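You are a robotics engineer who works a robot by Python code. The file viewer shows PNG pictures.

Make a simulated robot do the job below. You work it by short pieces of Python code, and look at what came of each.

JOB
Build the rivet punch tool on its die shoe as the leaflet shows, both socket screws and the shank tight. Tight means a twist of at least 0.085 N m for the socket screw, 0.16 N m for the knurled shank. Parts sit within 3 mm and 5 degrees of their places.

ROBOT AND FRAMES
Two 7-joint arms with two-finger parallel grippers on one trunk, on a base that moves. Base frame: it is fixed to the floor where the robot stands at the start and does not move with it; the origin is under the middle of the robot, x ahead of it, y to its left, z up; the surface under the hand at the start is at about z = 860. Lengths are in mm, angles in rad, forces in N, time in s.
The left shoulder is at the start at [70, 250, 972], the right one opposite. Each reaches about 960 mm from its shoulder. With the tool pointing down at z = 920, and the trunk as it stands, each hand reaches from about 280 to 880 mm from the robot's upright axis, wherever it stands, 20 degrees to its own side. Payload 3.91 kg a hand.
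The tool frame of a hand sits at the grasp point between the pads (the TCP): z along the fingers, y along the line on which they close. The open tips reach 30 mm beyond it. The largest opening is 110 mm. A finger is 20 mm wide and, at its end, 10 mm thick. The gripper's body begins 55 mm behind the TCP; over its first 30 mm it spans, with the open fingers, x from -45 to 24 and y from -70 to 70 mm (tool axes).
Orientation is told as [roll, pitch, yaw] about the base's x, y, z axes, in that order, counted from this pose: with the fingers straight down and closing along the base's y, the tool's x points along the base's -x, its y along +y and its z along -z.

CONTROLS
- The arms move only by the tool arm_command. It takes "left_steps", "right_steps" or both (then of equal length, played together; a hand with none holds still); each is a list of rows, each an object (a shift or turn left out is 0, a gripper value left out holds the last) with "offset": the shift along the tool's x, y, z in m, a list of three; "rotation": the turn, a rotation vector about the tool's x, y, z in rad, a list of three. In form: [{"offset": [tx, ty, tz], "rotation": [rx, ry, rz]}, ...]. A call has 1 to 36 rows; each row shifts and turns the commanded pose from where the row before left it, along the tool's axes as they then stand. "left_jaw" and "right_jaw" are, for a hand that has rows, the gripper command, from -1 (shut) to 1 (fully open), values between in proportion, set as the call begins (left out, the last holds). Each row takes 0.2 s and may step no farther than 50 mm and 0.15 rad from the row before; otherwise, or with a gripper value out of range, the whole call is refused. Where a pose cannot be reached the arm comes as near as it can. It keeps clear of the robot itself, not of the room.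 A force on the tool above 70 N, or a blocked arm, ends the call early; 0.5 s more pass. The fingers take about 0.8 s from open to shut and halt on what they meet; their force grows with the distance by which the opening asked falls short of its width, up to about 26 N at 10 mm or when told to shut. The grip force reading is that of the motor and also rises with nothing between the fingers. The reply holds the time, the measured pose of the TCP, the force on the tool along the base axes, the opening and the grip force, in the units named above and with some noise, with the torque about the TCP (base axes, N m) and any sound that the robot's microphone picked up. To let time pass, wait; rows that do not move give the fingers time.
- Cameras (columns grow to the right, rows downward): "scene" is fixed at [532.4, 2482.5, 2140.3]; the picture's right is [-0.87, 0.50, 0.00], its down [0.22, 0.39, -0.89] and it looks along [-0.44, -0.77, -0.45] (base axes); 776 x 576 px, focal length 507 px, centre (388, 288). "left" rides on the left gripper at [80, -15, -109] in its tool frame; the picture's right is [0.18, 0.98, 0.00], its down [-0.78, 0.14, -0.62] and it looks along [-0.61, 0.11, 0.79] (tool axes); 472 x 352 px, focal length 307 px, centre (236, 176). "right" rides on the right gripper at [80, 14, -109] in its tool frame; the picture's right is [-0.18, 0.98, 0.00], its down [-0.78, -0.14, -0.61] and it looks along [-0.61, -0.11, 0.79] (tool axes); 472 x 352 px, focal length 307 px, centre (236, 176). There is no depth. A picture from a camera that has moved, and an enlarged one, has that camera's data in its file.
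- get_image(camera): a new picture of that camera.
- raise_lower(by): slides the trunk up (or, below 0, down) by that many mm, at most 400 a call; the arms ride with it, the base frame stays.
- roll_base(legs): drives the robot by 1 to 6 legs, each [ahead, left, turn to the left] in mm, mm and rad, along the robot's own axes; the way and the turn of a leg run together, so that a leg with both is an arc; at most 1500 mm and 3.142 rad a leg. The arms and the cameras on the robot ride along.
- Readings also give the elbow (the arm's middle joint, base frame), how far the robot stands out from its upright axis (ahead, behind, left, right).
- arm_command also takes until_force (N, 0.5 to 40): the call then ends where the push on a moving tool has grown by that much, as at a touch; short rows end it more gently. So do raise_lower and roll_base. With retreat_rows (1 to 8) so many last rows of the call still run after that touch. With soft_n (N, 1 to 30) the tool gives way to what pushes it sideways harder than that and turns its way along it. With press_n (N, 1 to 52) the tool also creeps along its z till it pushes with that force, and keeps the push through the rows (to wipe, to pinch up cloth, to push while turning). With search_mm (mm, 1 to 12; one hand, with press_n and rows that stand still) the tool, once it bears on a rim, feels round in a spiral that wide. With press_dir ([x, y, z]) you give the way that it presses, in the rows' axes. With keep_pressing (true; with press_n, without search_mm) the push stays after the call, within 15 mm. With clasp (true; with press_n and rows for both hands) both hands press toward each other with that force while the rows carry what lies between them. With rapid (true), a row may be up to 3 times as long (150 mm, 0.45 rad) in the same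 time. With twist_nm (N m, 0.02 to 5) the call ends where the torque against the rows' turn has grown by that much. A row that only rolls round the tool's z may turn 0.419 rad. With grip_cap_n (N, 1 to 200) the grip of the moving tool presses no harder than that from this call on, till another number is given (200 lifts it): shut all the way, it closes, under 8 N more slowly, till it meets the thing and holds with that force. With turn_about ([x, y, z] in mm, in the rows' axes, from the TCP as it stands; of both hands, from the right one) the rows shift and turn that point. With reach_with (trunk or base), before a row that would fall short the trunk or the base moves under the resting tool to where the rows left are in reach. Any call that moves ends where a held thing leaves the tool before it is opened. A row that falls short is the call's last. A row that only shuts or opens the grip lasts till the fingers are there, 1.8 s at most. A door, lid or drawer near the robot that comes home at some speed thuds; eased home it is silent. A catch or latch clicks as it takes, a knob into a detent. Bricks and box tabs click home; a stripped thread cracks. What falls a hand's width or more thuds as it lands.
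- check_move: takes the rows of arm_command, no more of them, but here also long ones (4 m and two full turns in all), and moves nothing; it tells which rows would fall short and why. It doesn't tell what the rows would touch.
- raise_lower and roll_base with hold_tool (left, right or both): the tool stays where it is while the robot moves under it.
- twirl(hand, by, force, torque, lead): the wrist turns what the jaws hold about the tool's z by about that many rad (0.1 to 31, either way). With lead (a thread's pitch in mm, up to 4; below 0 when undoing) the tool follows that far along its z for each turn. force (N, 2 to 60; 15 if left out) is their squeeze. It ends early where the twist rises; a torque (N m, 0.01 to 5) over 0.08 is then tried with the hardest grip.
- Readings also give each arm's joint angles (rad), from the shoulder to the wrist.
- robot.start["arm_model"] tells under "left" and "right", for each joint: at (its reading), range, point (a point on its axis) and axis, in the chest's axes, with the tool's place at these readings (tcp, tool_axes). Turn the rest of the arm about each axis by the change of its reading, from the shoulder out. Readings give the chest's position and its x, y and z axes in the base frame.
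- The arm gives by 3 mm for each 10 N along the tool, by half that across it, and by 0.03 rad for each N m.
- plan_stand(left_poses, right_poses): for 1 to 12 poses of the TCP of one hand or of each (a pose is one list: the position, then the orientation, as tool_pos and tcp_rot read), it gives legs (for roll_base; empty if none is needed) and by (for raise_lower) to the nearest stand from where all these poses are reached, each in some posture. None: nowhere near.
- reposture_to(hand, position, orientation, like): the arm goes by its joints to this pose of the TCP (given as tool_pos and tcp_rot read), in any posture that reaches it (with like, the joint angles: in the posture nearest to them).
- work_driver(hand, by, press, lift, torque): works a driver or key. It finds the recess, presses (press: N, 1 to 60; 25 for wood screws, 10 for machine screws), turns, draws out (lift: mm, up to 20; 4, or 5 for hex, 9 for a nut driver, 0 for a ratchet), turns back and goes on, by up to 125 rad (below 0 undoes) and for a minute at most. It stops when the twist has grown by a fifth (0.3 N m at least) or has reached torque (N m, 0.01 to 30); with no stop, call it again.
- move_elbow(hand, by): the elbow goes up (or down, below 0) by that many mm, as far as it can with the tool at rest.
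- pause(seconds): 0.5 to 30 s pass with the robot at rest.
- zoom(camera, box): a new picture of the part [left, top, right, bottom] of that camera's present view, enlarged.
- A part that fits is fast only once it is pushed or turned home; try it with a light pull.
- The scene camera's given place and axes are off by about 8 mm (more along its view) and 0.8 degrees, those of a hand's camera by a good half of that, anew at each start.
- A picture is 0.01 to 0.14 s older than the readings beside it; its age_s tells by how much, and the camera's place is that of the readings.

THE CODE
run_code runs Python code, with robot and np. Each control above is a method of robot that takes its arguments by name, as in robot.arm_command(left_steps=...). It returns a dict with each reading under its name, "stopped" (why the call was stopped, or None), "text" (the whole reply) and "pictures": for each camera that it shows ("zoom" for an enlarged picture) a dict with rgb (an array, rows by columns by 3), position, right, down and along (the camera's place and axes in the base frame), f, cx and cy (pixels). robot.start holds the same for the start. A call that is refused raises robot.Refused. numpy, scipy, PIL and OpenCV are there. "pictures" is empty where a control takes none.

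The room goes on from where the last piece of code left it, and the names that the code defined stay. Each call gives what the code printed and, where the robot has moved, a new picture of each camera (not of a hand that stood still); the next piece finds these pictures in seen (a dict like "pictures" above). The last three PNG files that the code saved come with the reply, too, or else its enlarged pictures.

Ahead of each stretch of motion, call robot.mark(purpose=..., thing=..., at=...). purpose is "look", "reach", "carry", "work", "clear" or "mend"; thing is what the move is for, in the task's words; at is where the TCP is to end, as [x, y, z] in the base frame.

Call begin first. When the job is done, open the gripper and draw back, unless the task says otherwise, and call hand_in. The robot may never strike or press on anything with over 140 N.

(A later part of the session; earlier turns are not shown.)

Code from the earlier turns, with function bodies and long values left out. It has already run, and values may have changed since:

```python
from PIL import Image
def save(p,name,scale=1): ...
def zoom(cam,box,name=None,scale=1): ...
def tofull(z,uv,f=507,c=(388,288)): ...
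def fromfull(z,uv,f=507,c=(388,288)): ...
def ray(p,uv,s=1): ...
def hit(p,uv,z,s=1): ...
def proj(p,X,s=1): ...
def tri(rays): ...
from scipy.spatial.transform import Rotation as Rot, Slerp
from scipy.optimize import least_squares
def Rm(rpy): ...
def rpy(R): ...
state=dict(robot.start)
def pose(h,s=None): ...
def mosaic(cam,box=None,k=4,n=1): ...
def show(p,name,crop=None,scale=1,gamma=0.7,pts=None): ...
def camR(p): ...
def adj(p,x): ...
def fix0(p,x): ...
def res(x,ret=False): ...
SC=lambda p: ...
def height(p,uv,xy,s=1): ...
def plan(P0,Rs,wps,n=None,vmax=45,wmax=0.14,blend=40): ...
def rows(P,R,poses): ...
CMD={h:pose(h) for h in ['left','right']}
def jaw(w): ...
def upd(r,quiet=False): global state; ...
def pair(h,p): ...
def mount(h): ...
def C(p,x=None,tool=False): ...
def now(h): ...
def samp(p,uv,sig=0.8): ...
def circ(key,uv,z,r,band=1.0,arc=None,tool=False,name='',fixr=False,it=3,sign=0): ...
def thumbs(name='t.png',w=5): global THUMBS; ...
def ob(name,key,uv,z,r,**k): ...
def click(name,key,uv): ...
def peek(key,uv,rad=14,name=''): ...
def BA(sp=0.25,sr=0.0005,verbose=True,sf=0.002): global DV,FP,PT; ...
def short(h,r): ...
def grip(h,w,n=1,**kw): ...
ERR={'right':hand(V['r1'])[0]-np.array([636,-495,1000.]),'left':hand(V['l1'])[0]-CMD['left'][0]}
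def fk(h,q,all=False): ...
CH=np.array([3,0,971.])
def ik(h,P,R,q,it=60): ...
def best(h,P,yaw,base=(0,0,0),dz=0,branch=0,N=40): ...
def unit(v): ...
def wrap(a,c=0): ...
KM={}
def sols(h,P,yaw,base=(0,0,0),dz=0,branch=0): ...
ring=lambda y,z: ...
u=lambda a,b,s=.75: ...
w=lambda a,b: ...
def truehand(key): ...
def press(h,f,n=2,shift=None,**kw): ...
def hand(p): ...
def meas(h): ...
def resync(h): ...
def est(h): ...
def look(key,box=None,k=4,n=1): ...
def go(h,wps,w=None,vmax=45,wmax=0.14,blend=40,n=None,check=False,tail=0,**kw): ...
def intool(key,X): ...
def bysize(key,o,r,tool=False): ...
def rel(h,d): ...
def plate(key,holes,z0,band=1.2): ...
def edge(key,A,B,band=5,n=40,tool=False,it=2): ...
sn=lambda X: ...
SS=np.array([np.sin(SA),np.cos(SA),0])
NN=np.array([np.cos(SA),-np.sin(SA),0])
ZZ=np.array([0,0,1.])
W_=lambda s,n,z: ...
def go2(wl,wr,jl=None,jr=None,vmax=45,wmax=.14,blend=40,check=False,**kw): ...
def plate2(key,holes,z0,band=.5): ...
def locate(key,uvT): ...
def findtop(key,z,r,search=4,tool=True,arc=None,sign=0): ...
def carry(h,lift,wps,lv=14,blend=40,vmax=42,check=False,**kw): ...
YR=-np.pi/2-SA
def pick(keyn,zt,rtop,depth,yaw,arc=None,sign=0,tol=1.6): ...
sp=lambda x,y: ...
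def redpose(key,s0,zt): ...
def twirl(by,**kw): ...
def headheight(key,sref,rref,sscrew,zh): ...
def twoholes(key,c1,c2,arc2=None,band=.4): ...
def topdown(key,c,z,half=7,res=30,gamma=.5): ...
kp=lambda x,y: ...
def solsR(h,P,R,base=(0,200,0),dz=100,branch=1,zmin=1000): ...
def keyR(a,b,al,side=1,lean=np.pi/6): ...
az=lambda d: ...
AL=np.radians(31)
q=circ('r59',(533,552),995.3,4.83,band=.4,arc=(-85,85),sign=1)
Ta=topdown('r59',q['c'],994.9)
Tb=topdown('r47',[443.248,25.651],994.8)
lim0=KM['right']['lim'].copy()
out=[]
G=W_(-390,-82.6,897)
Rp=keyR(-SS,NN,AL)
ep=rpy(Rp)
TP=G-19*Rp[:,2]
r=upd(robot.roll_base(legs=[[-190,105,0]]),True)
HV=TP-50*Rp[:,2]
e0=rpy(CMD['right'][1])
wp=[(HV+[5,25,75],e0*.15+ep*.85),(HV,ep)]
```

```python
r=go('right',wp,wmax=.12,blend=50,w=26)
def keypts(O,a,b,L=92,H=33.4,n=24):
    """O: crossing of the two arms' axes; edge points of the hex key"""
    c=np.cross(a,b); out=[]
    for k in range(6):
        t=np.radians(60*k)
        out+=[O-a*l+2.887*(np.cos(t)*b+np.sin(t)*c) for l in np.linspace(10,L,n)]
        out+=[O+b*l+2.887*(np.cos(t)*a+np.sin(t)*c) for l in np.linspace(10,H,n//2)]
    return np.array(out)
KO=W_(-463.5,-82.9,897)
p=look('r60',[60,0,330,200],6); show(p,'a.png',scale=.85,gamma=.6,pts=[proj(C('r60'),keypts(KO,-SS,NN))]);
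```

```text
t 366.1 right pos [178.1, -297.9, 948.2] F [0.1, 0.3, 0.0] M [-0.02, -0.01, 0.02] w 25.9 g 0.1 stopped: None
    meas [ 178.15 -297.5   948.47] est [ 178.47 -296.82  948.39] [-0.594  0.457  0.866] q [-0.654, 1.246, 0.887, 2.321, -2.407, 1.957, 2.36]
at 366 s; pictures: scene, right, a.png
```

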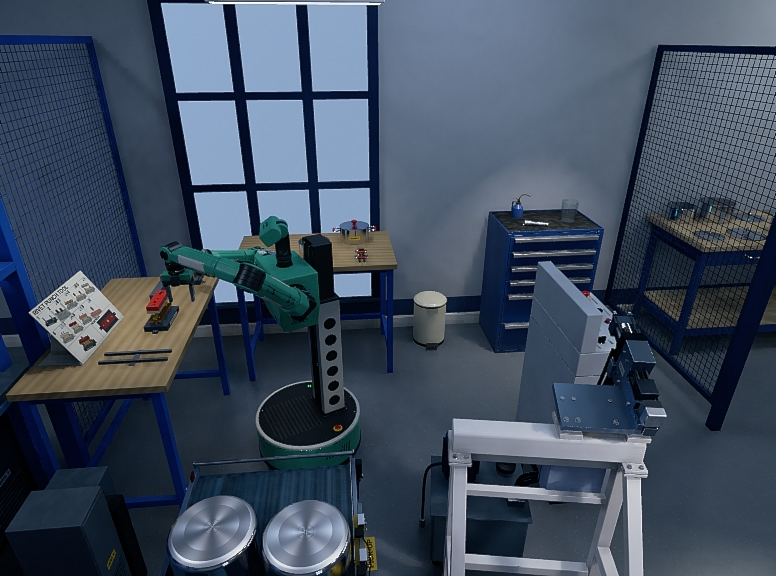

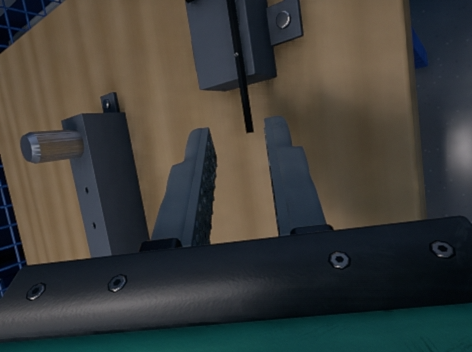

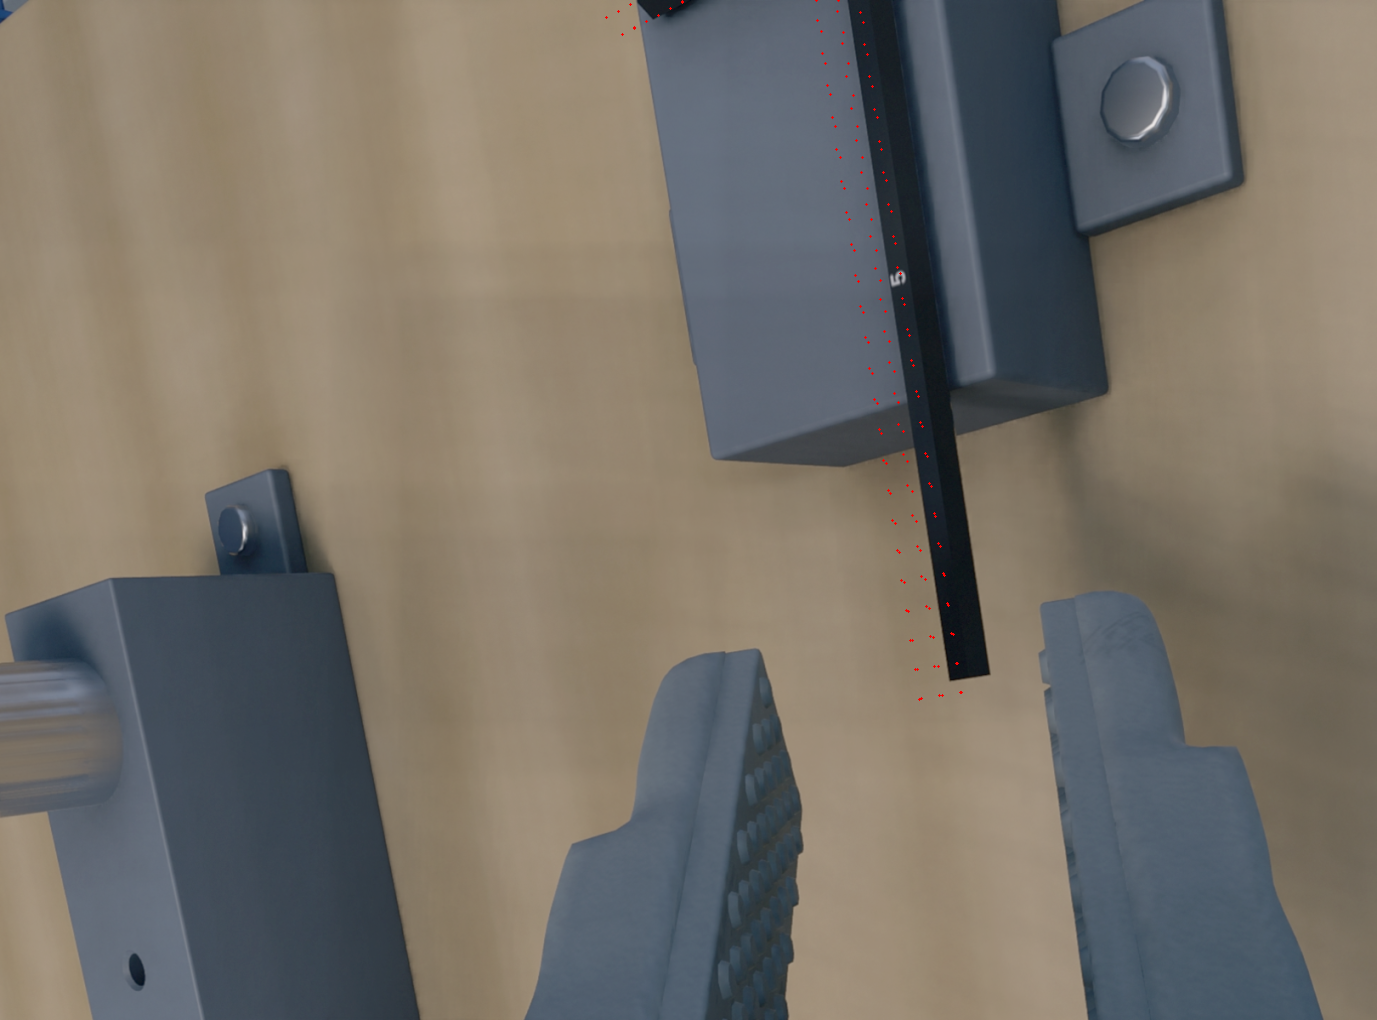

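```python
w85=lambda x,y:np.array([x,y])/.85
def blk(x,ret=False):
    s0,n0,w_,h_,s5,n5=x[:6]; d=x[6:9]
    Pn={'tn':W_(s0,n0,862.5+h_),'tp':W_(s0,n0+w_,862.5+h_),'bn':W_(s0,n0,862.5),'bp':W_(s0,n0+w_,862.5),'5':W_(s5,n5,867.5+h_),'ft':W_(x[9],n0+w_,862.5+h_),'fb':W_(x[9],n0+w_,862.5),'fn':W_(x[9],n0,862.5+h_)}
    if ret: return Pn
    e=[proj(C('r11'),Pn[k])-kp(*uv) for k,uv in [('tn',(174,333)),('tp',(664,280)),('bp',(695,214)),('5',(276,485)),('ft',(773,963)),('fb',(797,860)),('fn',(331,1005))]]
    e+=[(proj(C('r60'),Pn[k]+d)-w85(*uv))/2 for k,uv in [('tn',(995,376)),('tp',(712,459)),('bn',(1110,392)),('bp',(845,466)),('5',(898,278))]]
    return np.concatenate(e)
s=least_squares(blk,[-407,-90,45,32,-420,-83,0,0,0,-469]); print(s.x.round(2),s.fun.round(1)); XB=s.x; dK=s.x[6:9]; zk=862.5+s.x[3]+2.5
p=C('r60'); pts=[sn(hit(p,w85(*uv),zk+dK[2])-dK) for uv in [(870,2),(969.5,677)]]; print('axis',pts)
print('short',sn(hit(C('r11'),kp(480,948),zk+2.5)),sn(hit(C('r11'),kp(716,927),zk+2.5)),sn(hit(C('r11'),kp(357,860),zk+2.5)),sn(hit(C('r11'),kp(168,0),zk+2.5)))
```

```text
[-407.47  -90.71   45.18   29.71 -420.11  -82.93   -2.51    0.87   -0.57 -470.37] [-0.7 -0.4 -0.   0.5  0.4 -0.4  1.   0.1 -0.1  0.2 -0.6  0.3 -0.1 -0.4 -1.  -0.6  0.  -0.1  0.4  0.6 -0.4  0.2  0.9  0.1]
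axis [array([-451.687,  -82.828,  894.711]), array([-373.018,  -82.885,  894.711])]
short [-464.33   -73.397  897.211] [-464.405  -49.818  897.211] [-454.63   -83.546  897.211] [-380.949  -83.087  897.211]
at 366 s; pictures: none, as the robot has not moved
```

```python
KO=W_(-464.4,-82.86,894.7)+dK; G=KO+74.4*SS; TP=G-19*Rp[:,2]
wp=[(TP-25*Rp[:,2],ep),(TP,ep)]
t=go('right',wp,check=True,vmax=12,blend=10); assert 'every row' in t
r=go('right',wp,vmax=12,blend=10,until_force=3)
p=look('r61',[110,0,300,200],6); show(p,'a.png',scale=.85,gamma=.6,pts=[proj(C('r61'),keypts(KO,-SS,NN,91.4,33.1))]);
```

```text
7 rows: every row is in reach
t 369.2 right pos [183.9, -325.9, 909.4] F [-0.1, 0.3, 0.1] M [-0.01, -0.02, 0.04] w 25.9 g 0.0 stopped: None
    meas [ 183.57 -326.35  909.06] est [ 185.21 -326.42  908.44] [-0.593  0.457  0.868] q [-0.717, 1.197, 0.852, 2.25, -2.489, 1.822, 2.327]
at 369 s; pictures: scene, right, a.png
```

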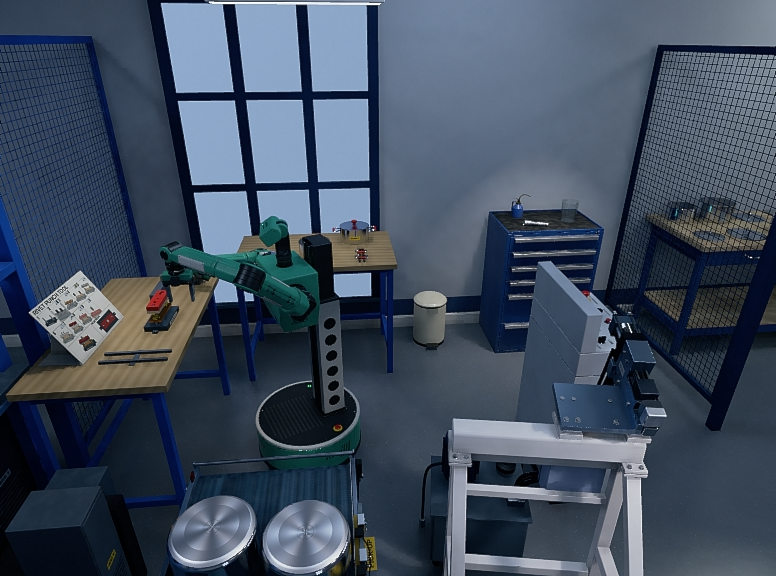

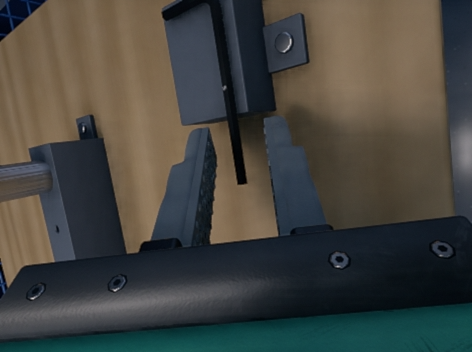

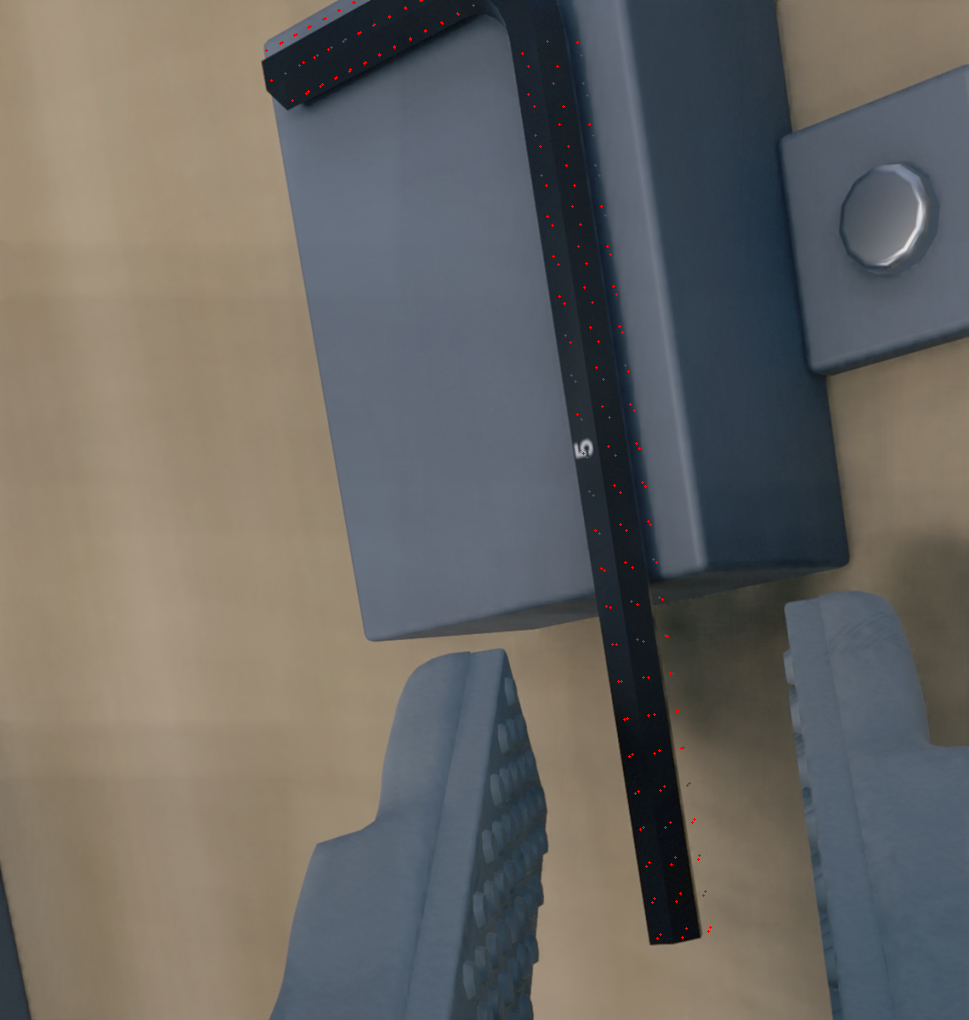

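```python
import inspect
r=robot.get_image(camera='right'); show(r['pictures']['right'],'a.png',scale=2)
r=robot.get_image(camera='scene'); show(r['pictures']['scene'],'b.png',scale=1.5)
```

```text
at 369 s; pictures: a.png, b.png
```

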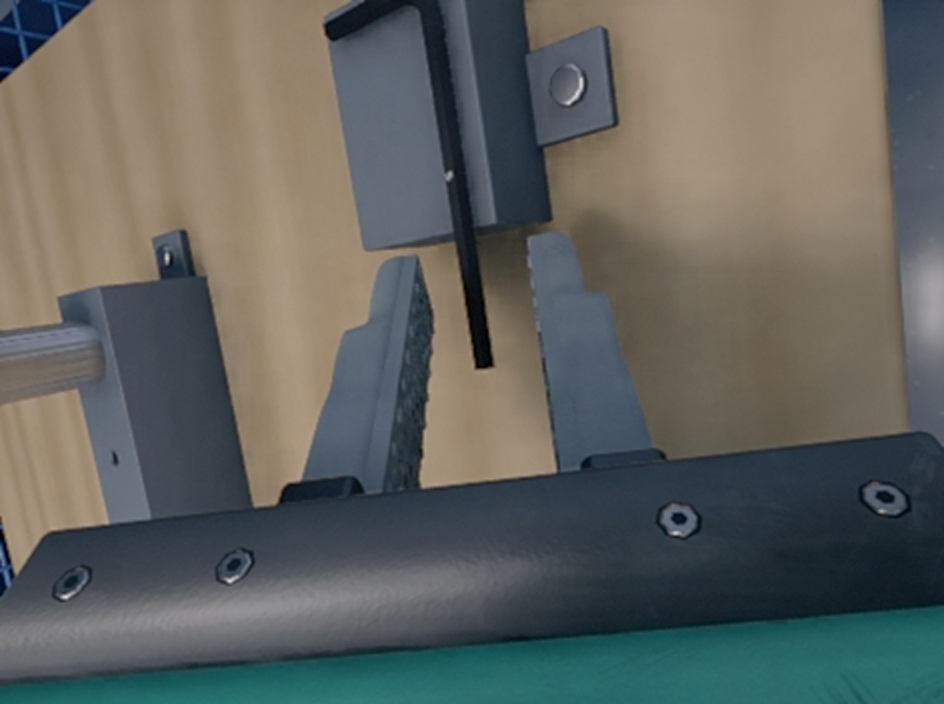

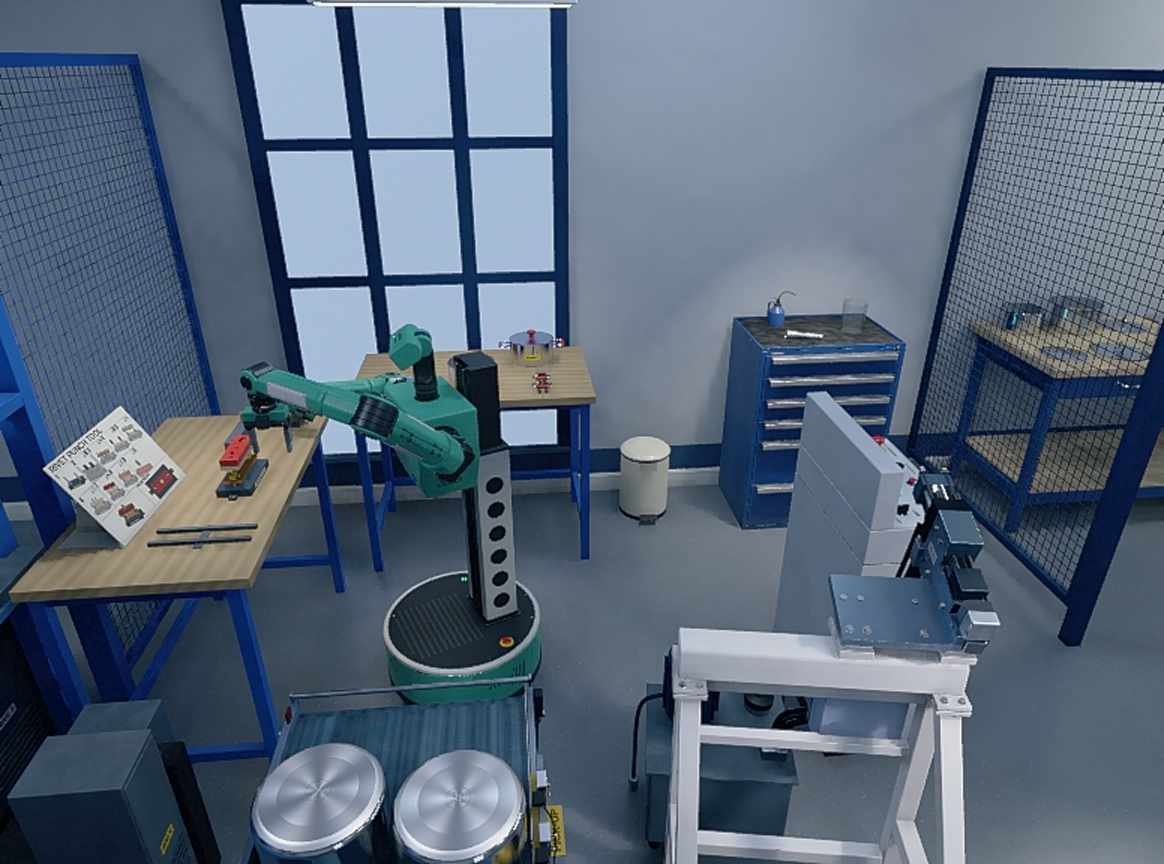

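```python
p=mosaic('scene',[20,265,132,370],6,2); show(p,'a.png',scale=1.6,gamma=1)
Rp=keyR(-SS,NN,AL)
a_t=Rp.T@(-SS); b_t=Rp.T@NN; print(a_t,b_t)
SR=W_(-46.6,0,996.); SL=W_(45.4,0,996.); print(SR,SL)
BASE=(-187.9,306.5,-0.011)
def usepose(S,psi,ztip,L=74,H=33.1):
    R=keyR(az(psi),-ZZ,AL); tip_t=np.array([0,0,19.])+L*a_t+H*b_t
    return np.r_[S[:2],ztip]-R@tip_t,R
for S,psis in ((SR,(146,126,106,86,66)),(SL,(155,135,115,95,75))):
    for psi in psis:
        P,R=usepose(S,psi,993)
        print(psi,P.round(1),rpy(R).round(3),solsR('right',P,R,BASE,100,0),solsR('right',P,R,BASE,100,1))
print(state['right_joint angles'],KM['right']['lim'])
```

```text
[ 0.857 -0.     0.515] [-0.258 -0.866  0.429]
[405.414 -58.189 996.   ] [442.305  26.09  996.   ]
146 [ 467.  -116.7 1034.2] [ 1.111  0.26  -0.114] (0.34, array([ 1.4 ,  1.  , -1.13,  1.06, -0.66,  1.67, -2.66]), array([ 106., -272., 1042.])) (0.07, array([-0.91,  2.48,  0.11,  1.06,  0.53,  1.62,  2.93]), array([ 139., -189., 1252.]))
126 [ 443.3 -134.3 1034.2] [ 1.111  0.26  -0.463] (0.63, array([ 1.06,  1.16, -0.72,  1.38, -0.84,  1.36, -2.37]), array([  34., -306., 1002.])) (0.2, array([-0.95,  1.96,  0.81,  1.38, -0.17,  1.14, -2.79]), array([  19., -308., 1158.]))
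106 [ 415.  -142.6 1034.2] [ 1.111  0.26  -0.812] (0.83, array([ 1.06,  1.42, -0.89,  1.69, -0.84,  0.9 , -2.16]), array([ -53., -337., 1047.])) (0.54, array([-0.58,  1.78,  0.52,  1.69, -0.41,  0.74, -2.46]), array([ -59., -332., 1142.]))
86 [ 385.5 -140.8 1034.2] [ 1.111  0.26  -1.161] (0.54, array([-0.24,  1.52,  0.39,  1.97, -1.3 ,  0.62, -1.56]), array([-109., -343., 1056.])) (0.54, array([ 0.01,  1.97, -0.2 ,  1.97, -0.26,  0.26, -2.37]), array([-106., -313., 1224.]))
66 [ 358.5 -129.  1034.2] [ 1.111  0.26  -1.51 ] (0.3, array([-0.8 ,  1.49,  0.96,  2.21, -2.06,  0.72, -0.68]), array([-127., -343., 1054.])) (0.3, array([ 0.14,  2.  , -0.28,  2.21, -2.46,  0.3 ,  0.  ]), array([-129., -309., 1235.]))
155 [ 512.3  -22.1 1034.2] [1.111 0.26  0.043] (0.3, array([ 1.47,  0.77, -1.21,  0.92, -0.66,  1.71, -2.71]), array([ 177., -210., 1050.])) (-0.03, array([-1.08,  2.58,  0.4 ,  0.92,  0.42,  1.64,  3.03]), array([ 188., -152., 1219.]))
135 [ 491.6  -43.1 1034.2] [ 1.111  0.26  -0.306] (0.6, array([ 1.26,  0.96, -0.93,  1.28, -0.83,  1.38, -2.41]), array([ 110., -265., 1010.])) (0.09, array([-1.06,  2.2 ,  0.83,  1.28, -0.01,  1.16, -2.89]), array([ 100., -259., 1183.]))
115 [ 464.9  -55.8 1034.2] [ 1.111  0.26  -0.655] (0.89, array([ 1.16,  1.17, -0.91,  1.6 , -0.96,  0.99, -2.11]), array([  37., -307., 1016.])) (0.3, array([-0.81,  2.05,  0.63,  1.6 , -0.08,  0.73, -2.7 ]), array([  28., -294., 1195.]))
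95 [ 435.6  -58.6 1034.2] [ 1.111  0.26  -1.004] (0.62, array([ 1.92,  1.37, -1.86,  1.9 , -1.14,  0.51, -1.67]), array([ -29., -332., 1102.])) (0.6, array([-0.52,  1.97,  0.39,  1.9 , -0.45,  0.29, -2.2 ]), array([ -28., -309., 1204.]))
75 [ 407.   -51.2 1034.2] [ 1.111  0.26  -1.353] (0.37, array([ 2.03,  1.41, -1.95,  2.15, -2.08,  0.59, -0.58]), array([ -48., -335., 1103.])) (0.37, array([-0.33,  2.02,  0.22,  2.15, -2.43,  0.29, -0.01]), array([ -48., -302., 1234.]))
[-0.717, 1.197, 0.852, 2.25, -2.489, 1.822, 2.327] [[-1.152  2.967]
 [-0.401  2.566]
 [-2.566  2.566]
 [ 0.035  2.513]
 [-2.862  2.862]
 [-2.007  2.007]
 [-3.002  3.002]]
at 369 s; pictures: a.png
```

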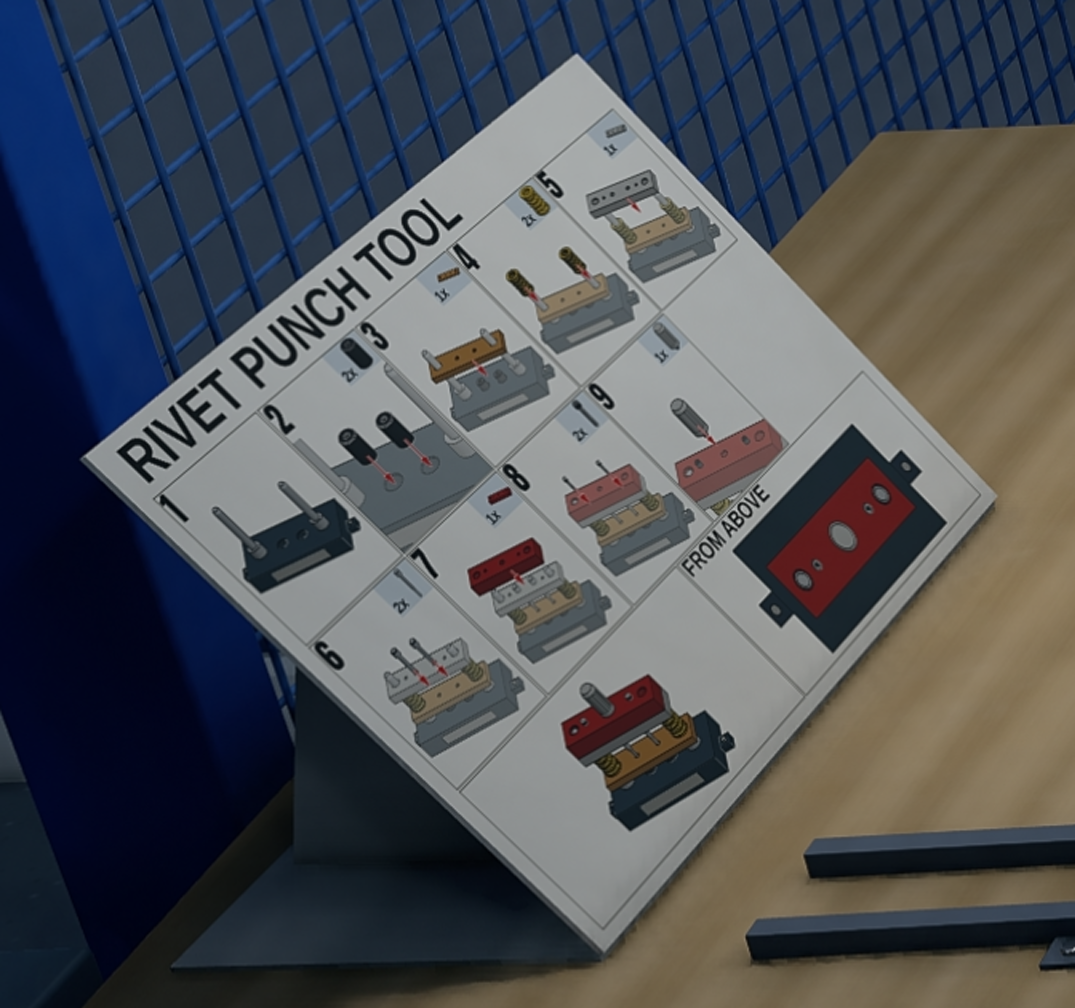

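```python
p=look('r62',[120,0,340,220],5,1); show(p,'a.png',gamma=.5)
```

```text
at 369 s; pictures: a.png
```

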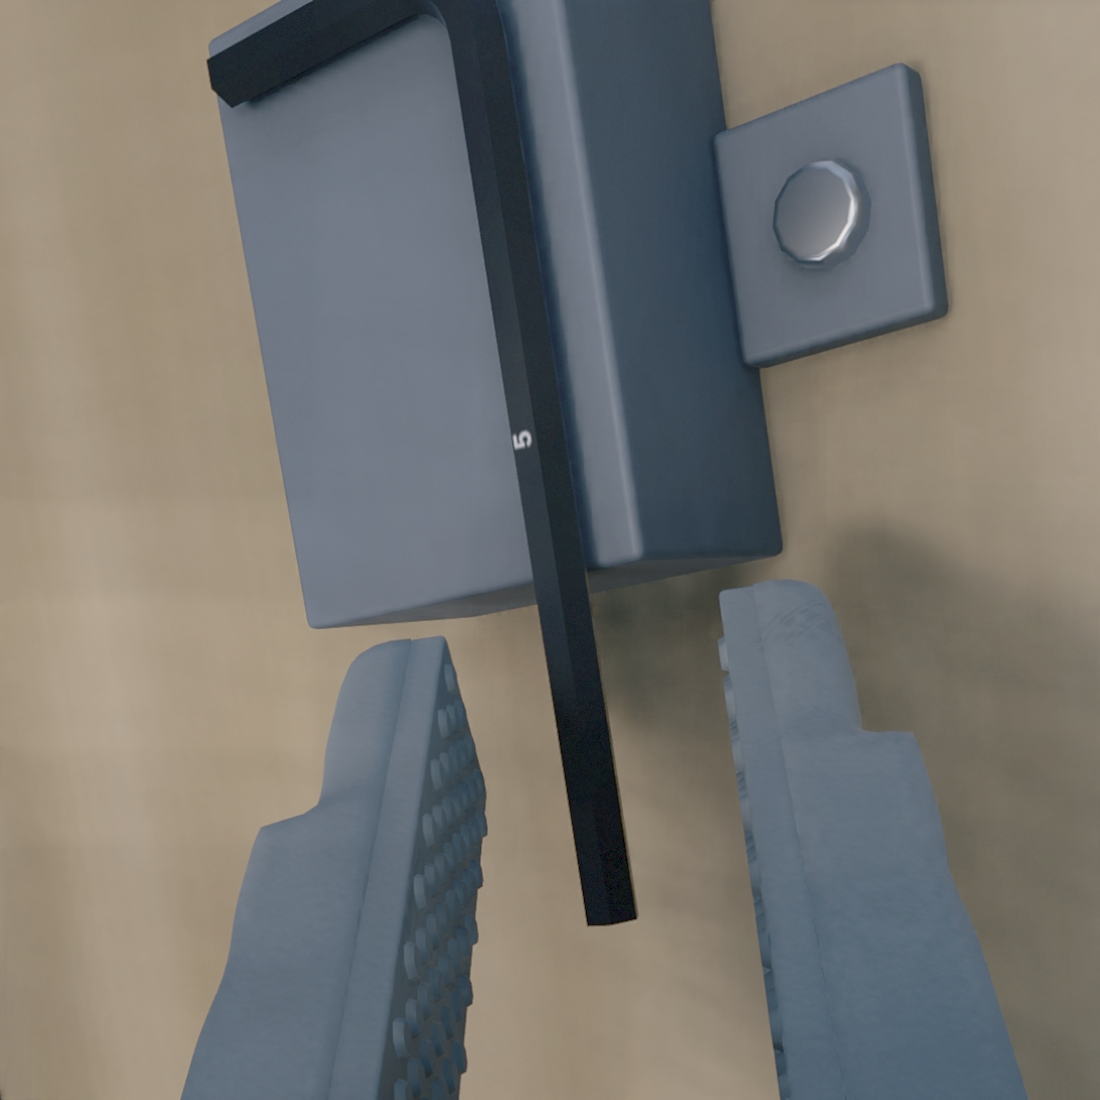

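```python
robot.mark(purpose='reach',thing='hex key',at=rel('right',[0,-.7,0]).round(1).tolist())
r=go('right',[(rel('right',[0,-.7,0]),rpy(CMD['right'][1]))],w=0,tail=3,grip_cap_n=200)
p=look('r63',[120,0,340,220],5,1)
O_t=np.array([0,0,19.])+73*a_t
show(p,'a.png',gamma=.5,pts=[proj(C('r63',tool=True),keypts(O_t,a_t,b_t,91.4,33.1))])
```

```text
t 370.6 right pos [185.6, -326.4, 908.4] F [-0.2, -0.4, 1.9] M [-0.04, 0.05, -0.02] w 3.9 g 25.9 stopped: None
    meas [ 185.4  -326.5   909.09] est [ 185.68 -326.62  908.87] [-0.592  0.463  0.866] q [-0.716, 1.204, 0.846, 2.246, -2.489, 1.824, 2.328]
at 371 s; pictures: scene, right, a.png
```

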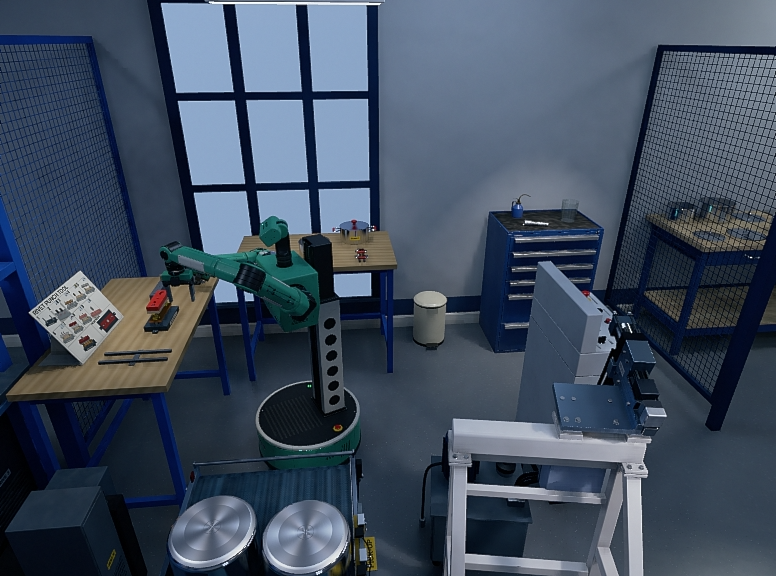

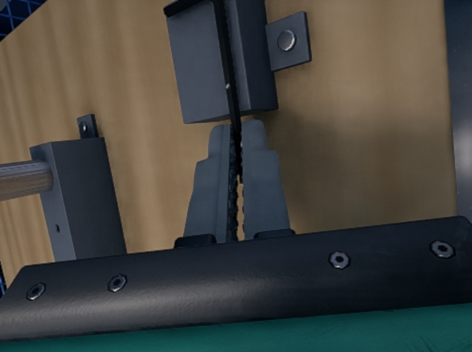

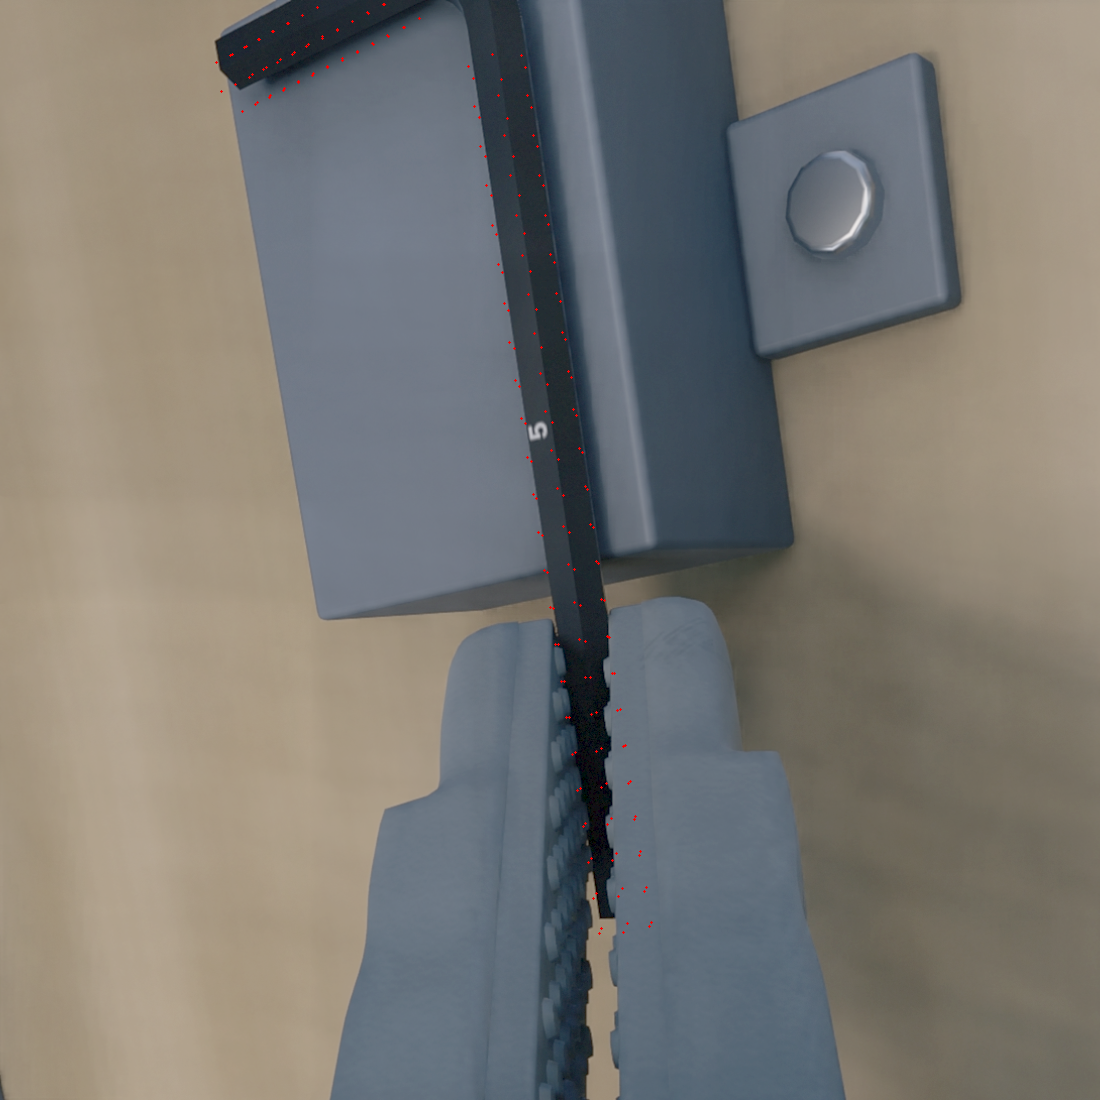

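```python
PICK=(est('right').copy(),CMD['right'][1].copy(),CMD['right'][0].copy(),list(state['right_joint angles']))
Rb=Rot.from_euler('z',BASE[2]).as_matrix()
def fkw(q,all=False):
    o=fk('right',q,True); T=lambda X:(np.array(X)+CH)@Rb.T+[BASE[0],BASE[1],100]
    return (T(o[0]),Rb@o[1],T(o[2])) if all else (T(o[0]),Rb@o[1])
q0=np.array(state['right_joint angles']); print(fkw(q0)[0],rpy(fkw(q0)[1]),est('right'))
LK=75.
Pu,Ru=usepose(SR,146,1012,LK)
print('geodesic',Rot.from_matrix(CMD['right'][1].T@Ru).magnitude(),Rot.from_matrix(Ru@CMD['right'][1].T).as_rotvec())
q1=solsR('right',Pu,Ru,BASE,100,0)[1]; print(q1)
tip_t=np.array([0,0,19.])+LK*a_t+33.1*b_t
for t in np.linspace(0,1,11):
    P,R,J=fkw(q0+(q1-q0)*t,True); print(round(t,1),P.round(),'z',R[:,2].round(2),'tip',(P+R@tip_t).round(),'elbow',J[3].round(),'wrist',J[5].round())
# direct geodesic test
from scipy.spatial.transform import Slerp
P0,R0_=CMD['right']
ps=[(P0+[0,0,50],R0_)]
sl=Slerp([0,1],Rot.from_matrix([R0_,Ru]))
for t in np.linspace(0,1,16)[1:]:
    ps.append(((1-t)**2*(P0+[0,0,50])+2*t*(1-t)*np.array([280,-260,1130.])+t*t*Pu,sl(t).as_matrix()))
print(robot.check_move(right_steps=rows(P0,R0_,ps))['text'])
```

```text
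[ 176.645 -326.866  911.954] [-0.597  0.462  0.857] [ 185.676 -326.623  908.865]
geodesic 2.2017488691553684 [ 1.677  0.487 -1.341]
[ 1.45  0.99 -1.17  1.05 -0.64  1.68 -2.65]
0.0 [ 177. -327.  912.] z [ 0.18 -0.65 -0.74] tip [ 180. -421.  898.] elbow [-199. -321.  966.] wrist [ 142. -204. 1053.]
0.1 [ 197. -314.  867.] z [ 0.14 -0.44 -0.89] tip [ 228. -397.  833.] elbow [-177. -317.  941.] wrist [ 171. -230. 1036.]
0.2 [ 222. -289.  834.] z [ 0.1  -0.21 -0.97] tip [ 278. -343.  778.] elbow [-149. -313.  922.] wrist [ 203. -249. 1019.]
0.3 [ 253. -257.  815.] z [ 0.07  0.02 -1.  ] tip [ 319. -267.  747.] elbow [-115. -308.  909.] wrist [ 240. -261. 1004.]
0.4 [ 286. -222.  810.] z [ 0.03  0.23 -0.97] tip [ 347. -184.  747.] elbow [ -78. -304.  903.] wrist [ 279. -266.  995.]
0.5 [ 320. -187.  820.] z [-0.01  0.42 -0.91] tip [ 360. -113.  775.] elbow [ -39. -298.  907.] wrist [ 320. -267.  993.]
0.6 [ 353. -157.  844.] z [-0.04  0.57 -0.82] tip [362. -65. 820.] elbow [   0. -293.  919.] wrist [ 361. -266. 1000.]
0.7 [ 386. -133.  880.] z [-0.07  0.69 -0.72] tip [362. -41. 871.] elbow [  37. -287.  941.] wrist [ 399. -264. 1016.]
0.8 [ 416. -117.  926.] z [-0.08  0.78 -0.62] tip [366. -36. 919.] elbow [  69. -281.  971.] wrist [ 431. -266. 1044.]
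0.9 [ 444. -110.  983.] z [-0.07  0.85 -0.52] tip [380. -43. 963.] elbow [  94. -275. 1009.] wrist [ 457. -272. 1082.]
1.0 [ 468. -113. 1050.] z [-0.02  0.9  -0.43] tip [ 404.  -55. 1009.] elbow [ 110. -270. 1052.] wrist [ 472. -285. 1132.]
right hand would fall short: row 4, 5, 6, 7, 8, 9, 10 (row 4: joint 1, 6 at its end (1 is at the shoulder); short by 13.0 mm and 0.07 rad; another posture of the arm reaches the last pose; with reach_with the robot looks for a place from which the rows are in reach)
at 371 s; pictures: scene
```

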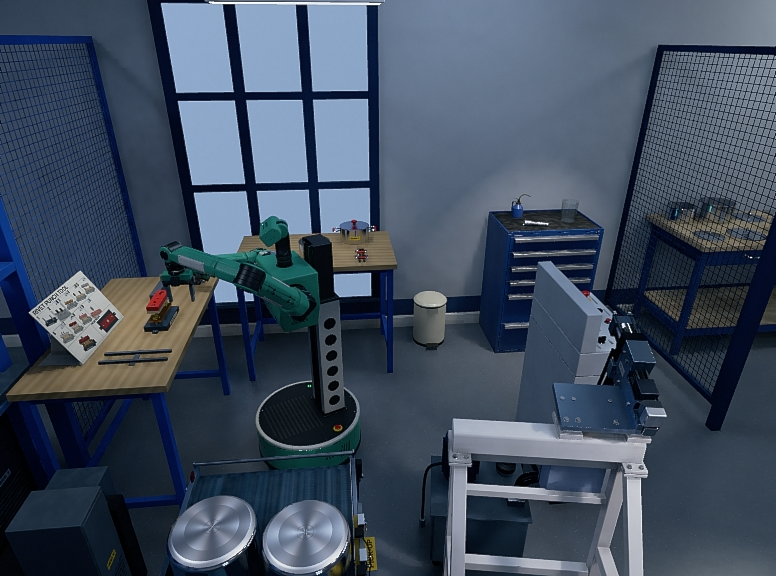

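```python
def swing(Pa,Ra,qa,Pb,Rb_,qb,ctrl,n,ease=(2.5,3.)):
    """positions on a Bezier, orientations as a joint-space blend (corrected to hit both ends)"""
    T=np.linspace(0,1,201); Rs=Rot.from_matrix([fkw(np.array(qa)+(np.array(qb)-qa)*t)[1] for t in T])
    e0=(Rs[0].inv()*Rot.from_matrix(Ra)).as_rotvec(); e1=(Rs[-1].inv()*Rot.from_matrix(Rb_)).as_rotvec()
    Rs=Rs*Rot.from_rotvec((1-T)[:,None]*e0+T[:,None]*e1)
    s=np.r_[0,np.cumsum((Rs[:-1].inv()*Rs[1:]).magnitude())]
    i=np.arange(n); w=np.minimum(1,np.minimum((i+1)/ease[0],(n-i)/ease[1])); u_=np.cumsum(w)/w.sum()
    sl=Slerp(s/s[-1],Rs); pts=np.array([Pa]+list(ctrl)+[Pb],float); m=len(pts)-1
    from math import comb
    print('total turn',s[-1],'max step',s[-1]*w.max()/w.sum())
    return [(sum(comb(m,k)*(1-t)**(m-k)*t**k*pts[k] for k in range(m+1)),sl(min(t,1)).as_matrix()) for t in u_]
P0,R0_=CMD['right']
Pu,Ru=usepose(SR,146,1008,LK)
ps=[(P0+[0,0,z],R0_) for z in (5,18)]
ps+=swing(ps[-1][0],R0_,q0,Pu-ERR['right'],Ru,q1,[P0+[0,0,190],np.array([430,-160,1105.])],34,(1.5,2.5))
for P,R in ps[::2]+ps[-1:]: print(P.round(),(P+R@tip_t).round(),sn(P+R@tip_t).round())
rw=rows(P0,R0_,ps); print(max(np.linalg.norm(x['rotation']) for x in rw),max(np.linalg.norm(x['offset']) for x in rw))
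print(robot.check_move(right_steps=rw)['text'])
```

```text
total turn 5.3548100467911235 max step 0.1629252549733608
[ 187. -325.  913.] [ 191. -419.  899.] [-463.  -52.  899.]
[ 187. -325.  937.] [ 197. -418.  919.] [-460.  -47.  919.]
[ 192. -322.  965.] [ 218. -408.  935.] [-443.  -31.  935.]
[ 200. -316.  990.] [ 243. -389.  946.] [-415.  -16.  946.]
[ 213. -307. 1012.] [ 268. -361.  955.] [-379.   -4.  955.]
[ 230. -296. 1030.] [ 293. -325.  965.] [-336.    4.  965.]
[ 249. -283. 1045.] [ 315. -284.  977.] [-290.    8.  977.]
[ 270. -268. 1057.] [ 333. -242.  992.] [-243.    7.  992.]
[ 292. -252. 1067.] [ 348. -200. 1009.] [-200.    4. 1009.]
[ 316. -235. 1074.] [ 358. -163. 1027.] [-162.   -1. 1027.]
[ 340. -218. 1078.] [ 364. -132. 1044.] [-131.   -8. 1044.]
[ 364. -200. 1080.] [ 369. -108. 1058.] [-107.  -14. 1058.]
[ 387. -183. 1080.] [ 372.  -90. 1067.] [ -89.  -18. 1067.]
[ 409. -167. 1078.] [ 374.  -78. 1070.] [ -78.  -20. 1070.]
[ 428. -152. 1073.] [ 378.  -71. 1065.] [ -69.  -20. 1065.]
[ 445. -138. 1067.] [ 385.  -66. 1052.] [ -62.  -16. 1052.]
[ 459. -126. 1059.] [ 394.  -62. 1033.] [ -54.   -9. 1033.]
[ 468. -117. 1051.] [ 404.  -58. 1012.] [ -47.   -1. 1012.]
[ 469. -116. 1049.] [ 407.  -57. 1008.] [ -45.    1. 1008.]
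0.16290652010927592 0.015013040371361
every row is in reach
at 371 s; pictures: scene
```

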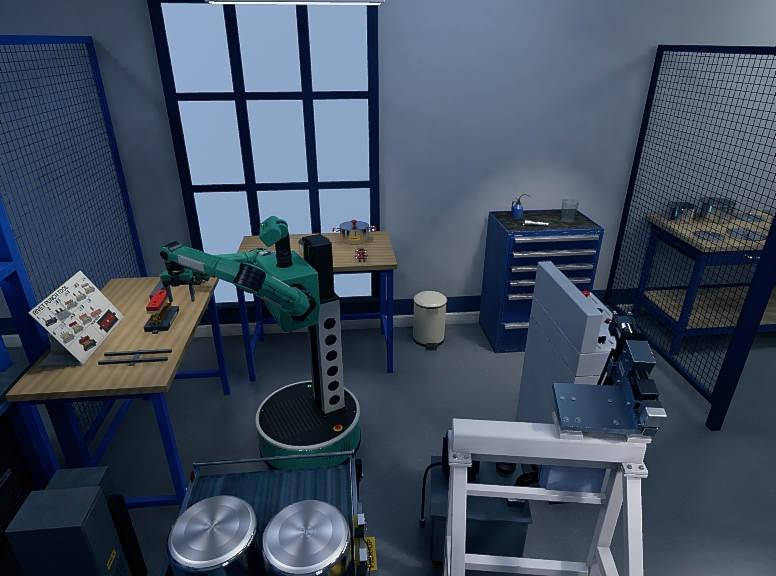

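```python
def swing(Pa,Ra,qa,Pb,Rb_,qb,ctrl,n,ease=(2.5,3.),step=.147):
    T=np.linspace(0,1,61); Rs=Rot.from_matrix([fkw(np.array(qa)+(np.array(qb)-qa)*t)[1] for t in T])
    e0=(Rs[0].inv()*Rot.from_matrix(Ra)).as_rotvec(); e1=(Rs[-1].inv()*Rot.from_matrix(Rb_)).as_rotvec()
    Q=(Rs*Rot.from_rotvec((1-T)[:,None]*e0+T[:,None]*e1)).as_quat()
    for k in range(1,len(Q)):
        if Q[k]@Q[k-1]<0: Q[k]*=-1
    i=np.arange(n); w=np.minimum(1,np.minimum((i+1)/ease[0],(n-i)/ease[1])); u_=np.cumsum(w)/w.sum()
    for it in range(3000):
        Rs=Rot.from_quat(Q); s=np.r_[0,np.cumsum((Rs[:-1].inv()*Rs[1:]).magnitude())]
        if s[-1]*w.max()/w.sum()<step: break
        Q[1:-1]=.5*Q[1:-1]+.25*(Q[2:]+Q[:-2]); Q/=np.linalg.norm(Q,axis=1)[:,None]
    sl=Slerp(s/s[-1],Rs); pts=np.array([Pa]+list(ctrl)+[Pb],float); m=len(pts)-1
    from math import comb
    print('it',it,'total turn',s[-1],'max step',s[-1]*w.max()/w.sum())
    return [(sum(comb(m,k)*(1-t)**(m-k)*t**k*pts[k] for k in range(m+1)),sl(min(t,1)).as_matrix()) for t in u_]
Pu,Ru=usepose(SR,146,1010,LK)
ps=[(P0+[0,0,z],R0_) for z in (5,18)]
ps+=swing(ps[-1][0],R0_,q0,Pu,Ru,q1,[P0+[0,0,190],np.array([430,-160,1105.])],34,(1.5,2.5))
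for P,R in ps[::3]+ps[-1:]: print(P.round(),R[:,2].round(2),sn(P+R@tip_t).round(),'cam',sn(P+R@[100,14,-109]).round())
rw=rows(P0,R0_,ps); print(max(np.linalg.norm(x['rotation']) for x in rw),max(np.linalg.norm(x['offset']) for x in rw))
print(robot.check_move(right_steps=rw)['text'])
# and on to the working poses (coarser rows)
ext=[usepose(SR,146,993,LK),usepose(SR,120,993,LK),usepose(SR,120,1015,LK),usepose(SL,155,1010,LK),usepose(SL,155,993,LK),usepose(SL,125,993,LK)]
print(robot.check_move(right_steps=rows(P0,R0_,ps[1::2]+ext))['text'])
```

```text
it 667 total turn 4.831312831700322 max step 0.14699734782049664
[ 187. -325.  913.] [ 0.19 -0.64 -0.74] [-463.  -52.  899.] cam [-408. -178. 1032.]
[ 189. -324.  951.] [ 0.28 -0.57 -0.77] [-450.  -33.  934.] cam [-424. -159. 1075.]
[ 200. -316.  990.] [ 0.41 -0.39 -0.82] [-407.   -3.  966.] cam [-432. -113. 1119.]
[ 221. -302. 1021.] [ 0.47 -0.18 -0.86] [-349.   19.  990.] cam [-413.  -60. 1152.]
[ 249. -283. 1045.] [ 0.48  0.03 -0.88] [-282.   29. 1012.] cam [-371.  -11. 1176.]
[ 281. -260. 1063.] [ 0.45  0.23 -0.86] [-216.   29. 1032.] cam [-315.   25. 1195.]
[ 316. -235. 1074.] [ 0.4   0.4  -0.82] [-158.   21. 1051.] cam [-258.   44. 1212.]
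[ 352. -209. 1080.] [ 0.34  0.55 -0.76] [-112.    9. 1064.] cam [-210.   46. 1225.]
[ 387. -184. 1081.] [ 0.29  0.67 -0.69] [ -81.   -1. 1070.] cam [-179.   38. 1229.]
[ 418. -160. 1077.] [ 0.22  0.77 -0.6 ] [ -61.   -7. 1064.] cam [-167.   28. 1220.]
[ 444. -139. 1069.] [ 0.14  0.84 -0.52] [ -50.   -7. 1048.] cam [-169.   22. 1195.]
[ 463. -122. 1057.] [ 0.04  0.89 -0.45] [ -46.   -3. 1022.] cam [-181.   26. 1155.]
[ 468. -117. 1051.] [-0.01  0.9  -0.43] [ -47.   -0. 1010.] cam [-187.   30. 1136.]
0.14699713401204093 0.014974097573694977
every row is in reach
right hand would fall short: row 22, 23 (row 22: joint 1, 7 at its end (1 is at the shoulder); short by 6.0 mm and 0.035 rad; another posture of the arm reaches the last pose; with reach_with the robot looks for a place from which the rows are in reach)
at 371 s; pictures: scene
```

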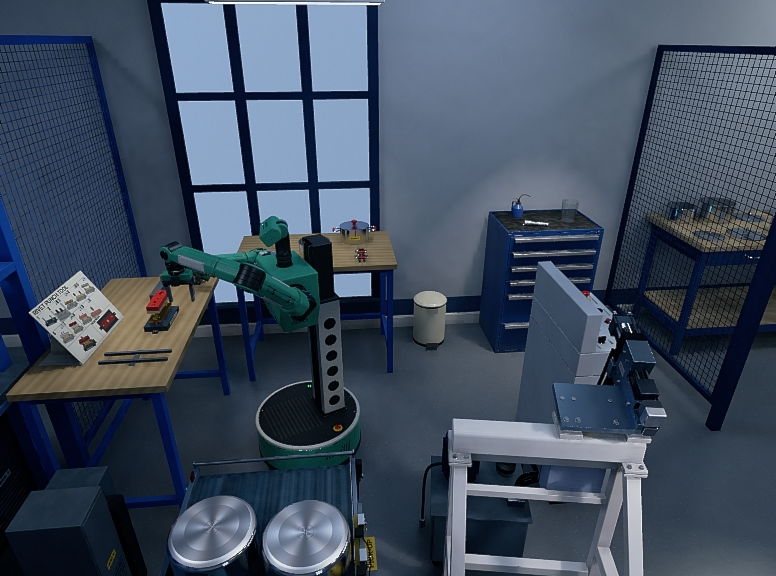

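```python
print([l for l in state['text'].split('\n') if 'trunk' in l or 'allow' in l])
for dz in (0,40,80,120):
    D=np.array([0,0,dz]); S0=P0+[0,0,max(18,dz)]
    ps_=swing(S0,R0_,q0,Pu,Ru,q1,[P0+[20,15,170],np.array([430,-160,1100.])],36,(1.5,2.5))
    ext=[usepose(SR,146,993,LK),usepose(SR,120,993,LK),usepose(SR,120,1015,LK),usepose(SL,155,1010,LK),usepose(SL,155,993,LK),usepose(SL,165,993,LK),usepose(SL,175,993,LK)]
    pp=[(P-D,R) for P,R in [(S0,R0_)]+ps_[1::2]+ext]
    print(dz,len(pp),robot.check_move(right_steps=rows(P0,R0_,pp))['text'])
```

```text
["right joints allow a turn about the tool's z of: [1.047, -5.411]", 'trunk travel left (down, up): [-508.0, 432.0]']
it 222 total turn 5.125070288126969 max step 0.14699054363652878
0 26 right hand would fall short: row 23, 24, 25, 26 (row 23: joint 1, 7 at its end (1 is at the shoulder); short by 6.0 mm and 0.035 rad; another posture of the arm reaches the last pose; with reach_with the robot looks for a place from which the rows are in reach)
it 222 total turn 5.125070288126969 max step 0.14699054363652878
40 26 right hand would fall short: row 20, 23, 24, 25, 26 (row 20: joint 1, 7 at its end (1 is at the shoulder); short by 18.0 mm and 0.0 rad; another posture of the arm reaches the last pose; with reach_with the robot looks for a place from which the rows are in reach)
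it 222 total turn 5.125070288126969 max step 0.14699054363652878
80 26 right hand would fall short: row 19, 20, 21, 23, 24, 25, 26 (row 19: joint 1, 7 at its end (1 is at the shoulder); short by 6.0 mm and 0.087 rad; another posture of the arm reaches the last pose; with reach_with the robot looks for a place from which the rows are in reach)
it 222 total turn 5.125070288126969 max step 0.14699054363652878
120 26 right hand would fall short: row 19, 20, 21, 23, 24, 25, 26 (row 19: joint 1, 7 at its end (1 is at the shoulder); short by 10.0 mm and 0.192 rad; another posture of the arm reaches the last pose; with reach_with the robot looks for a place from which the rows are in reach)
at 371 s; pictures: scene
```

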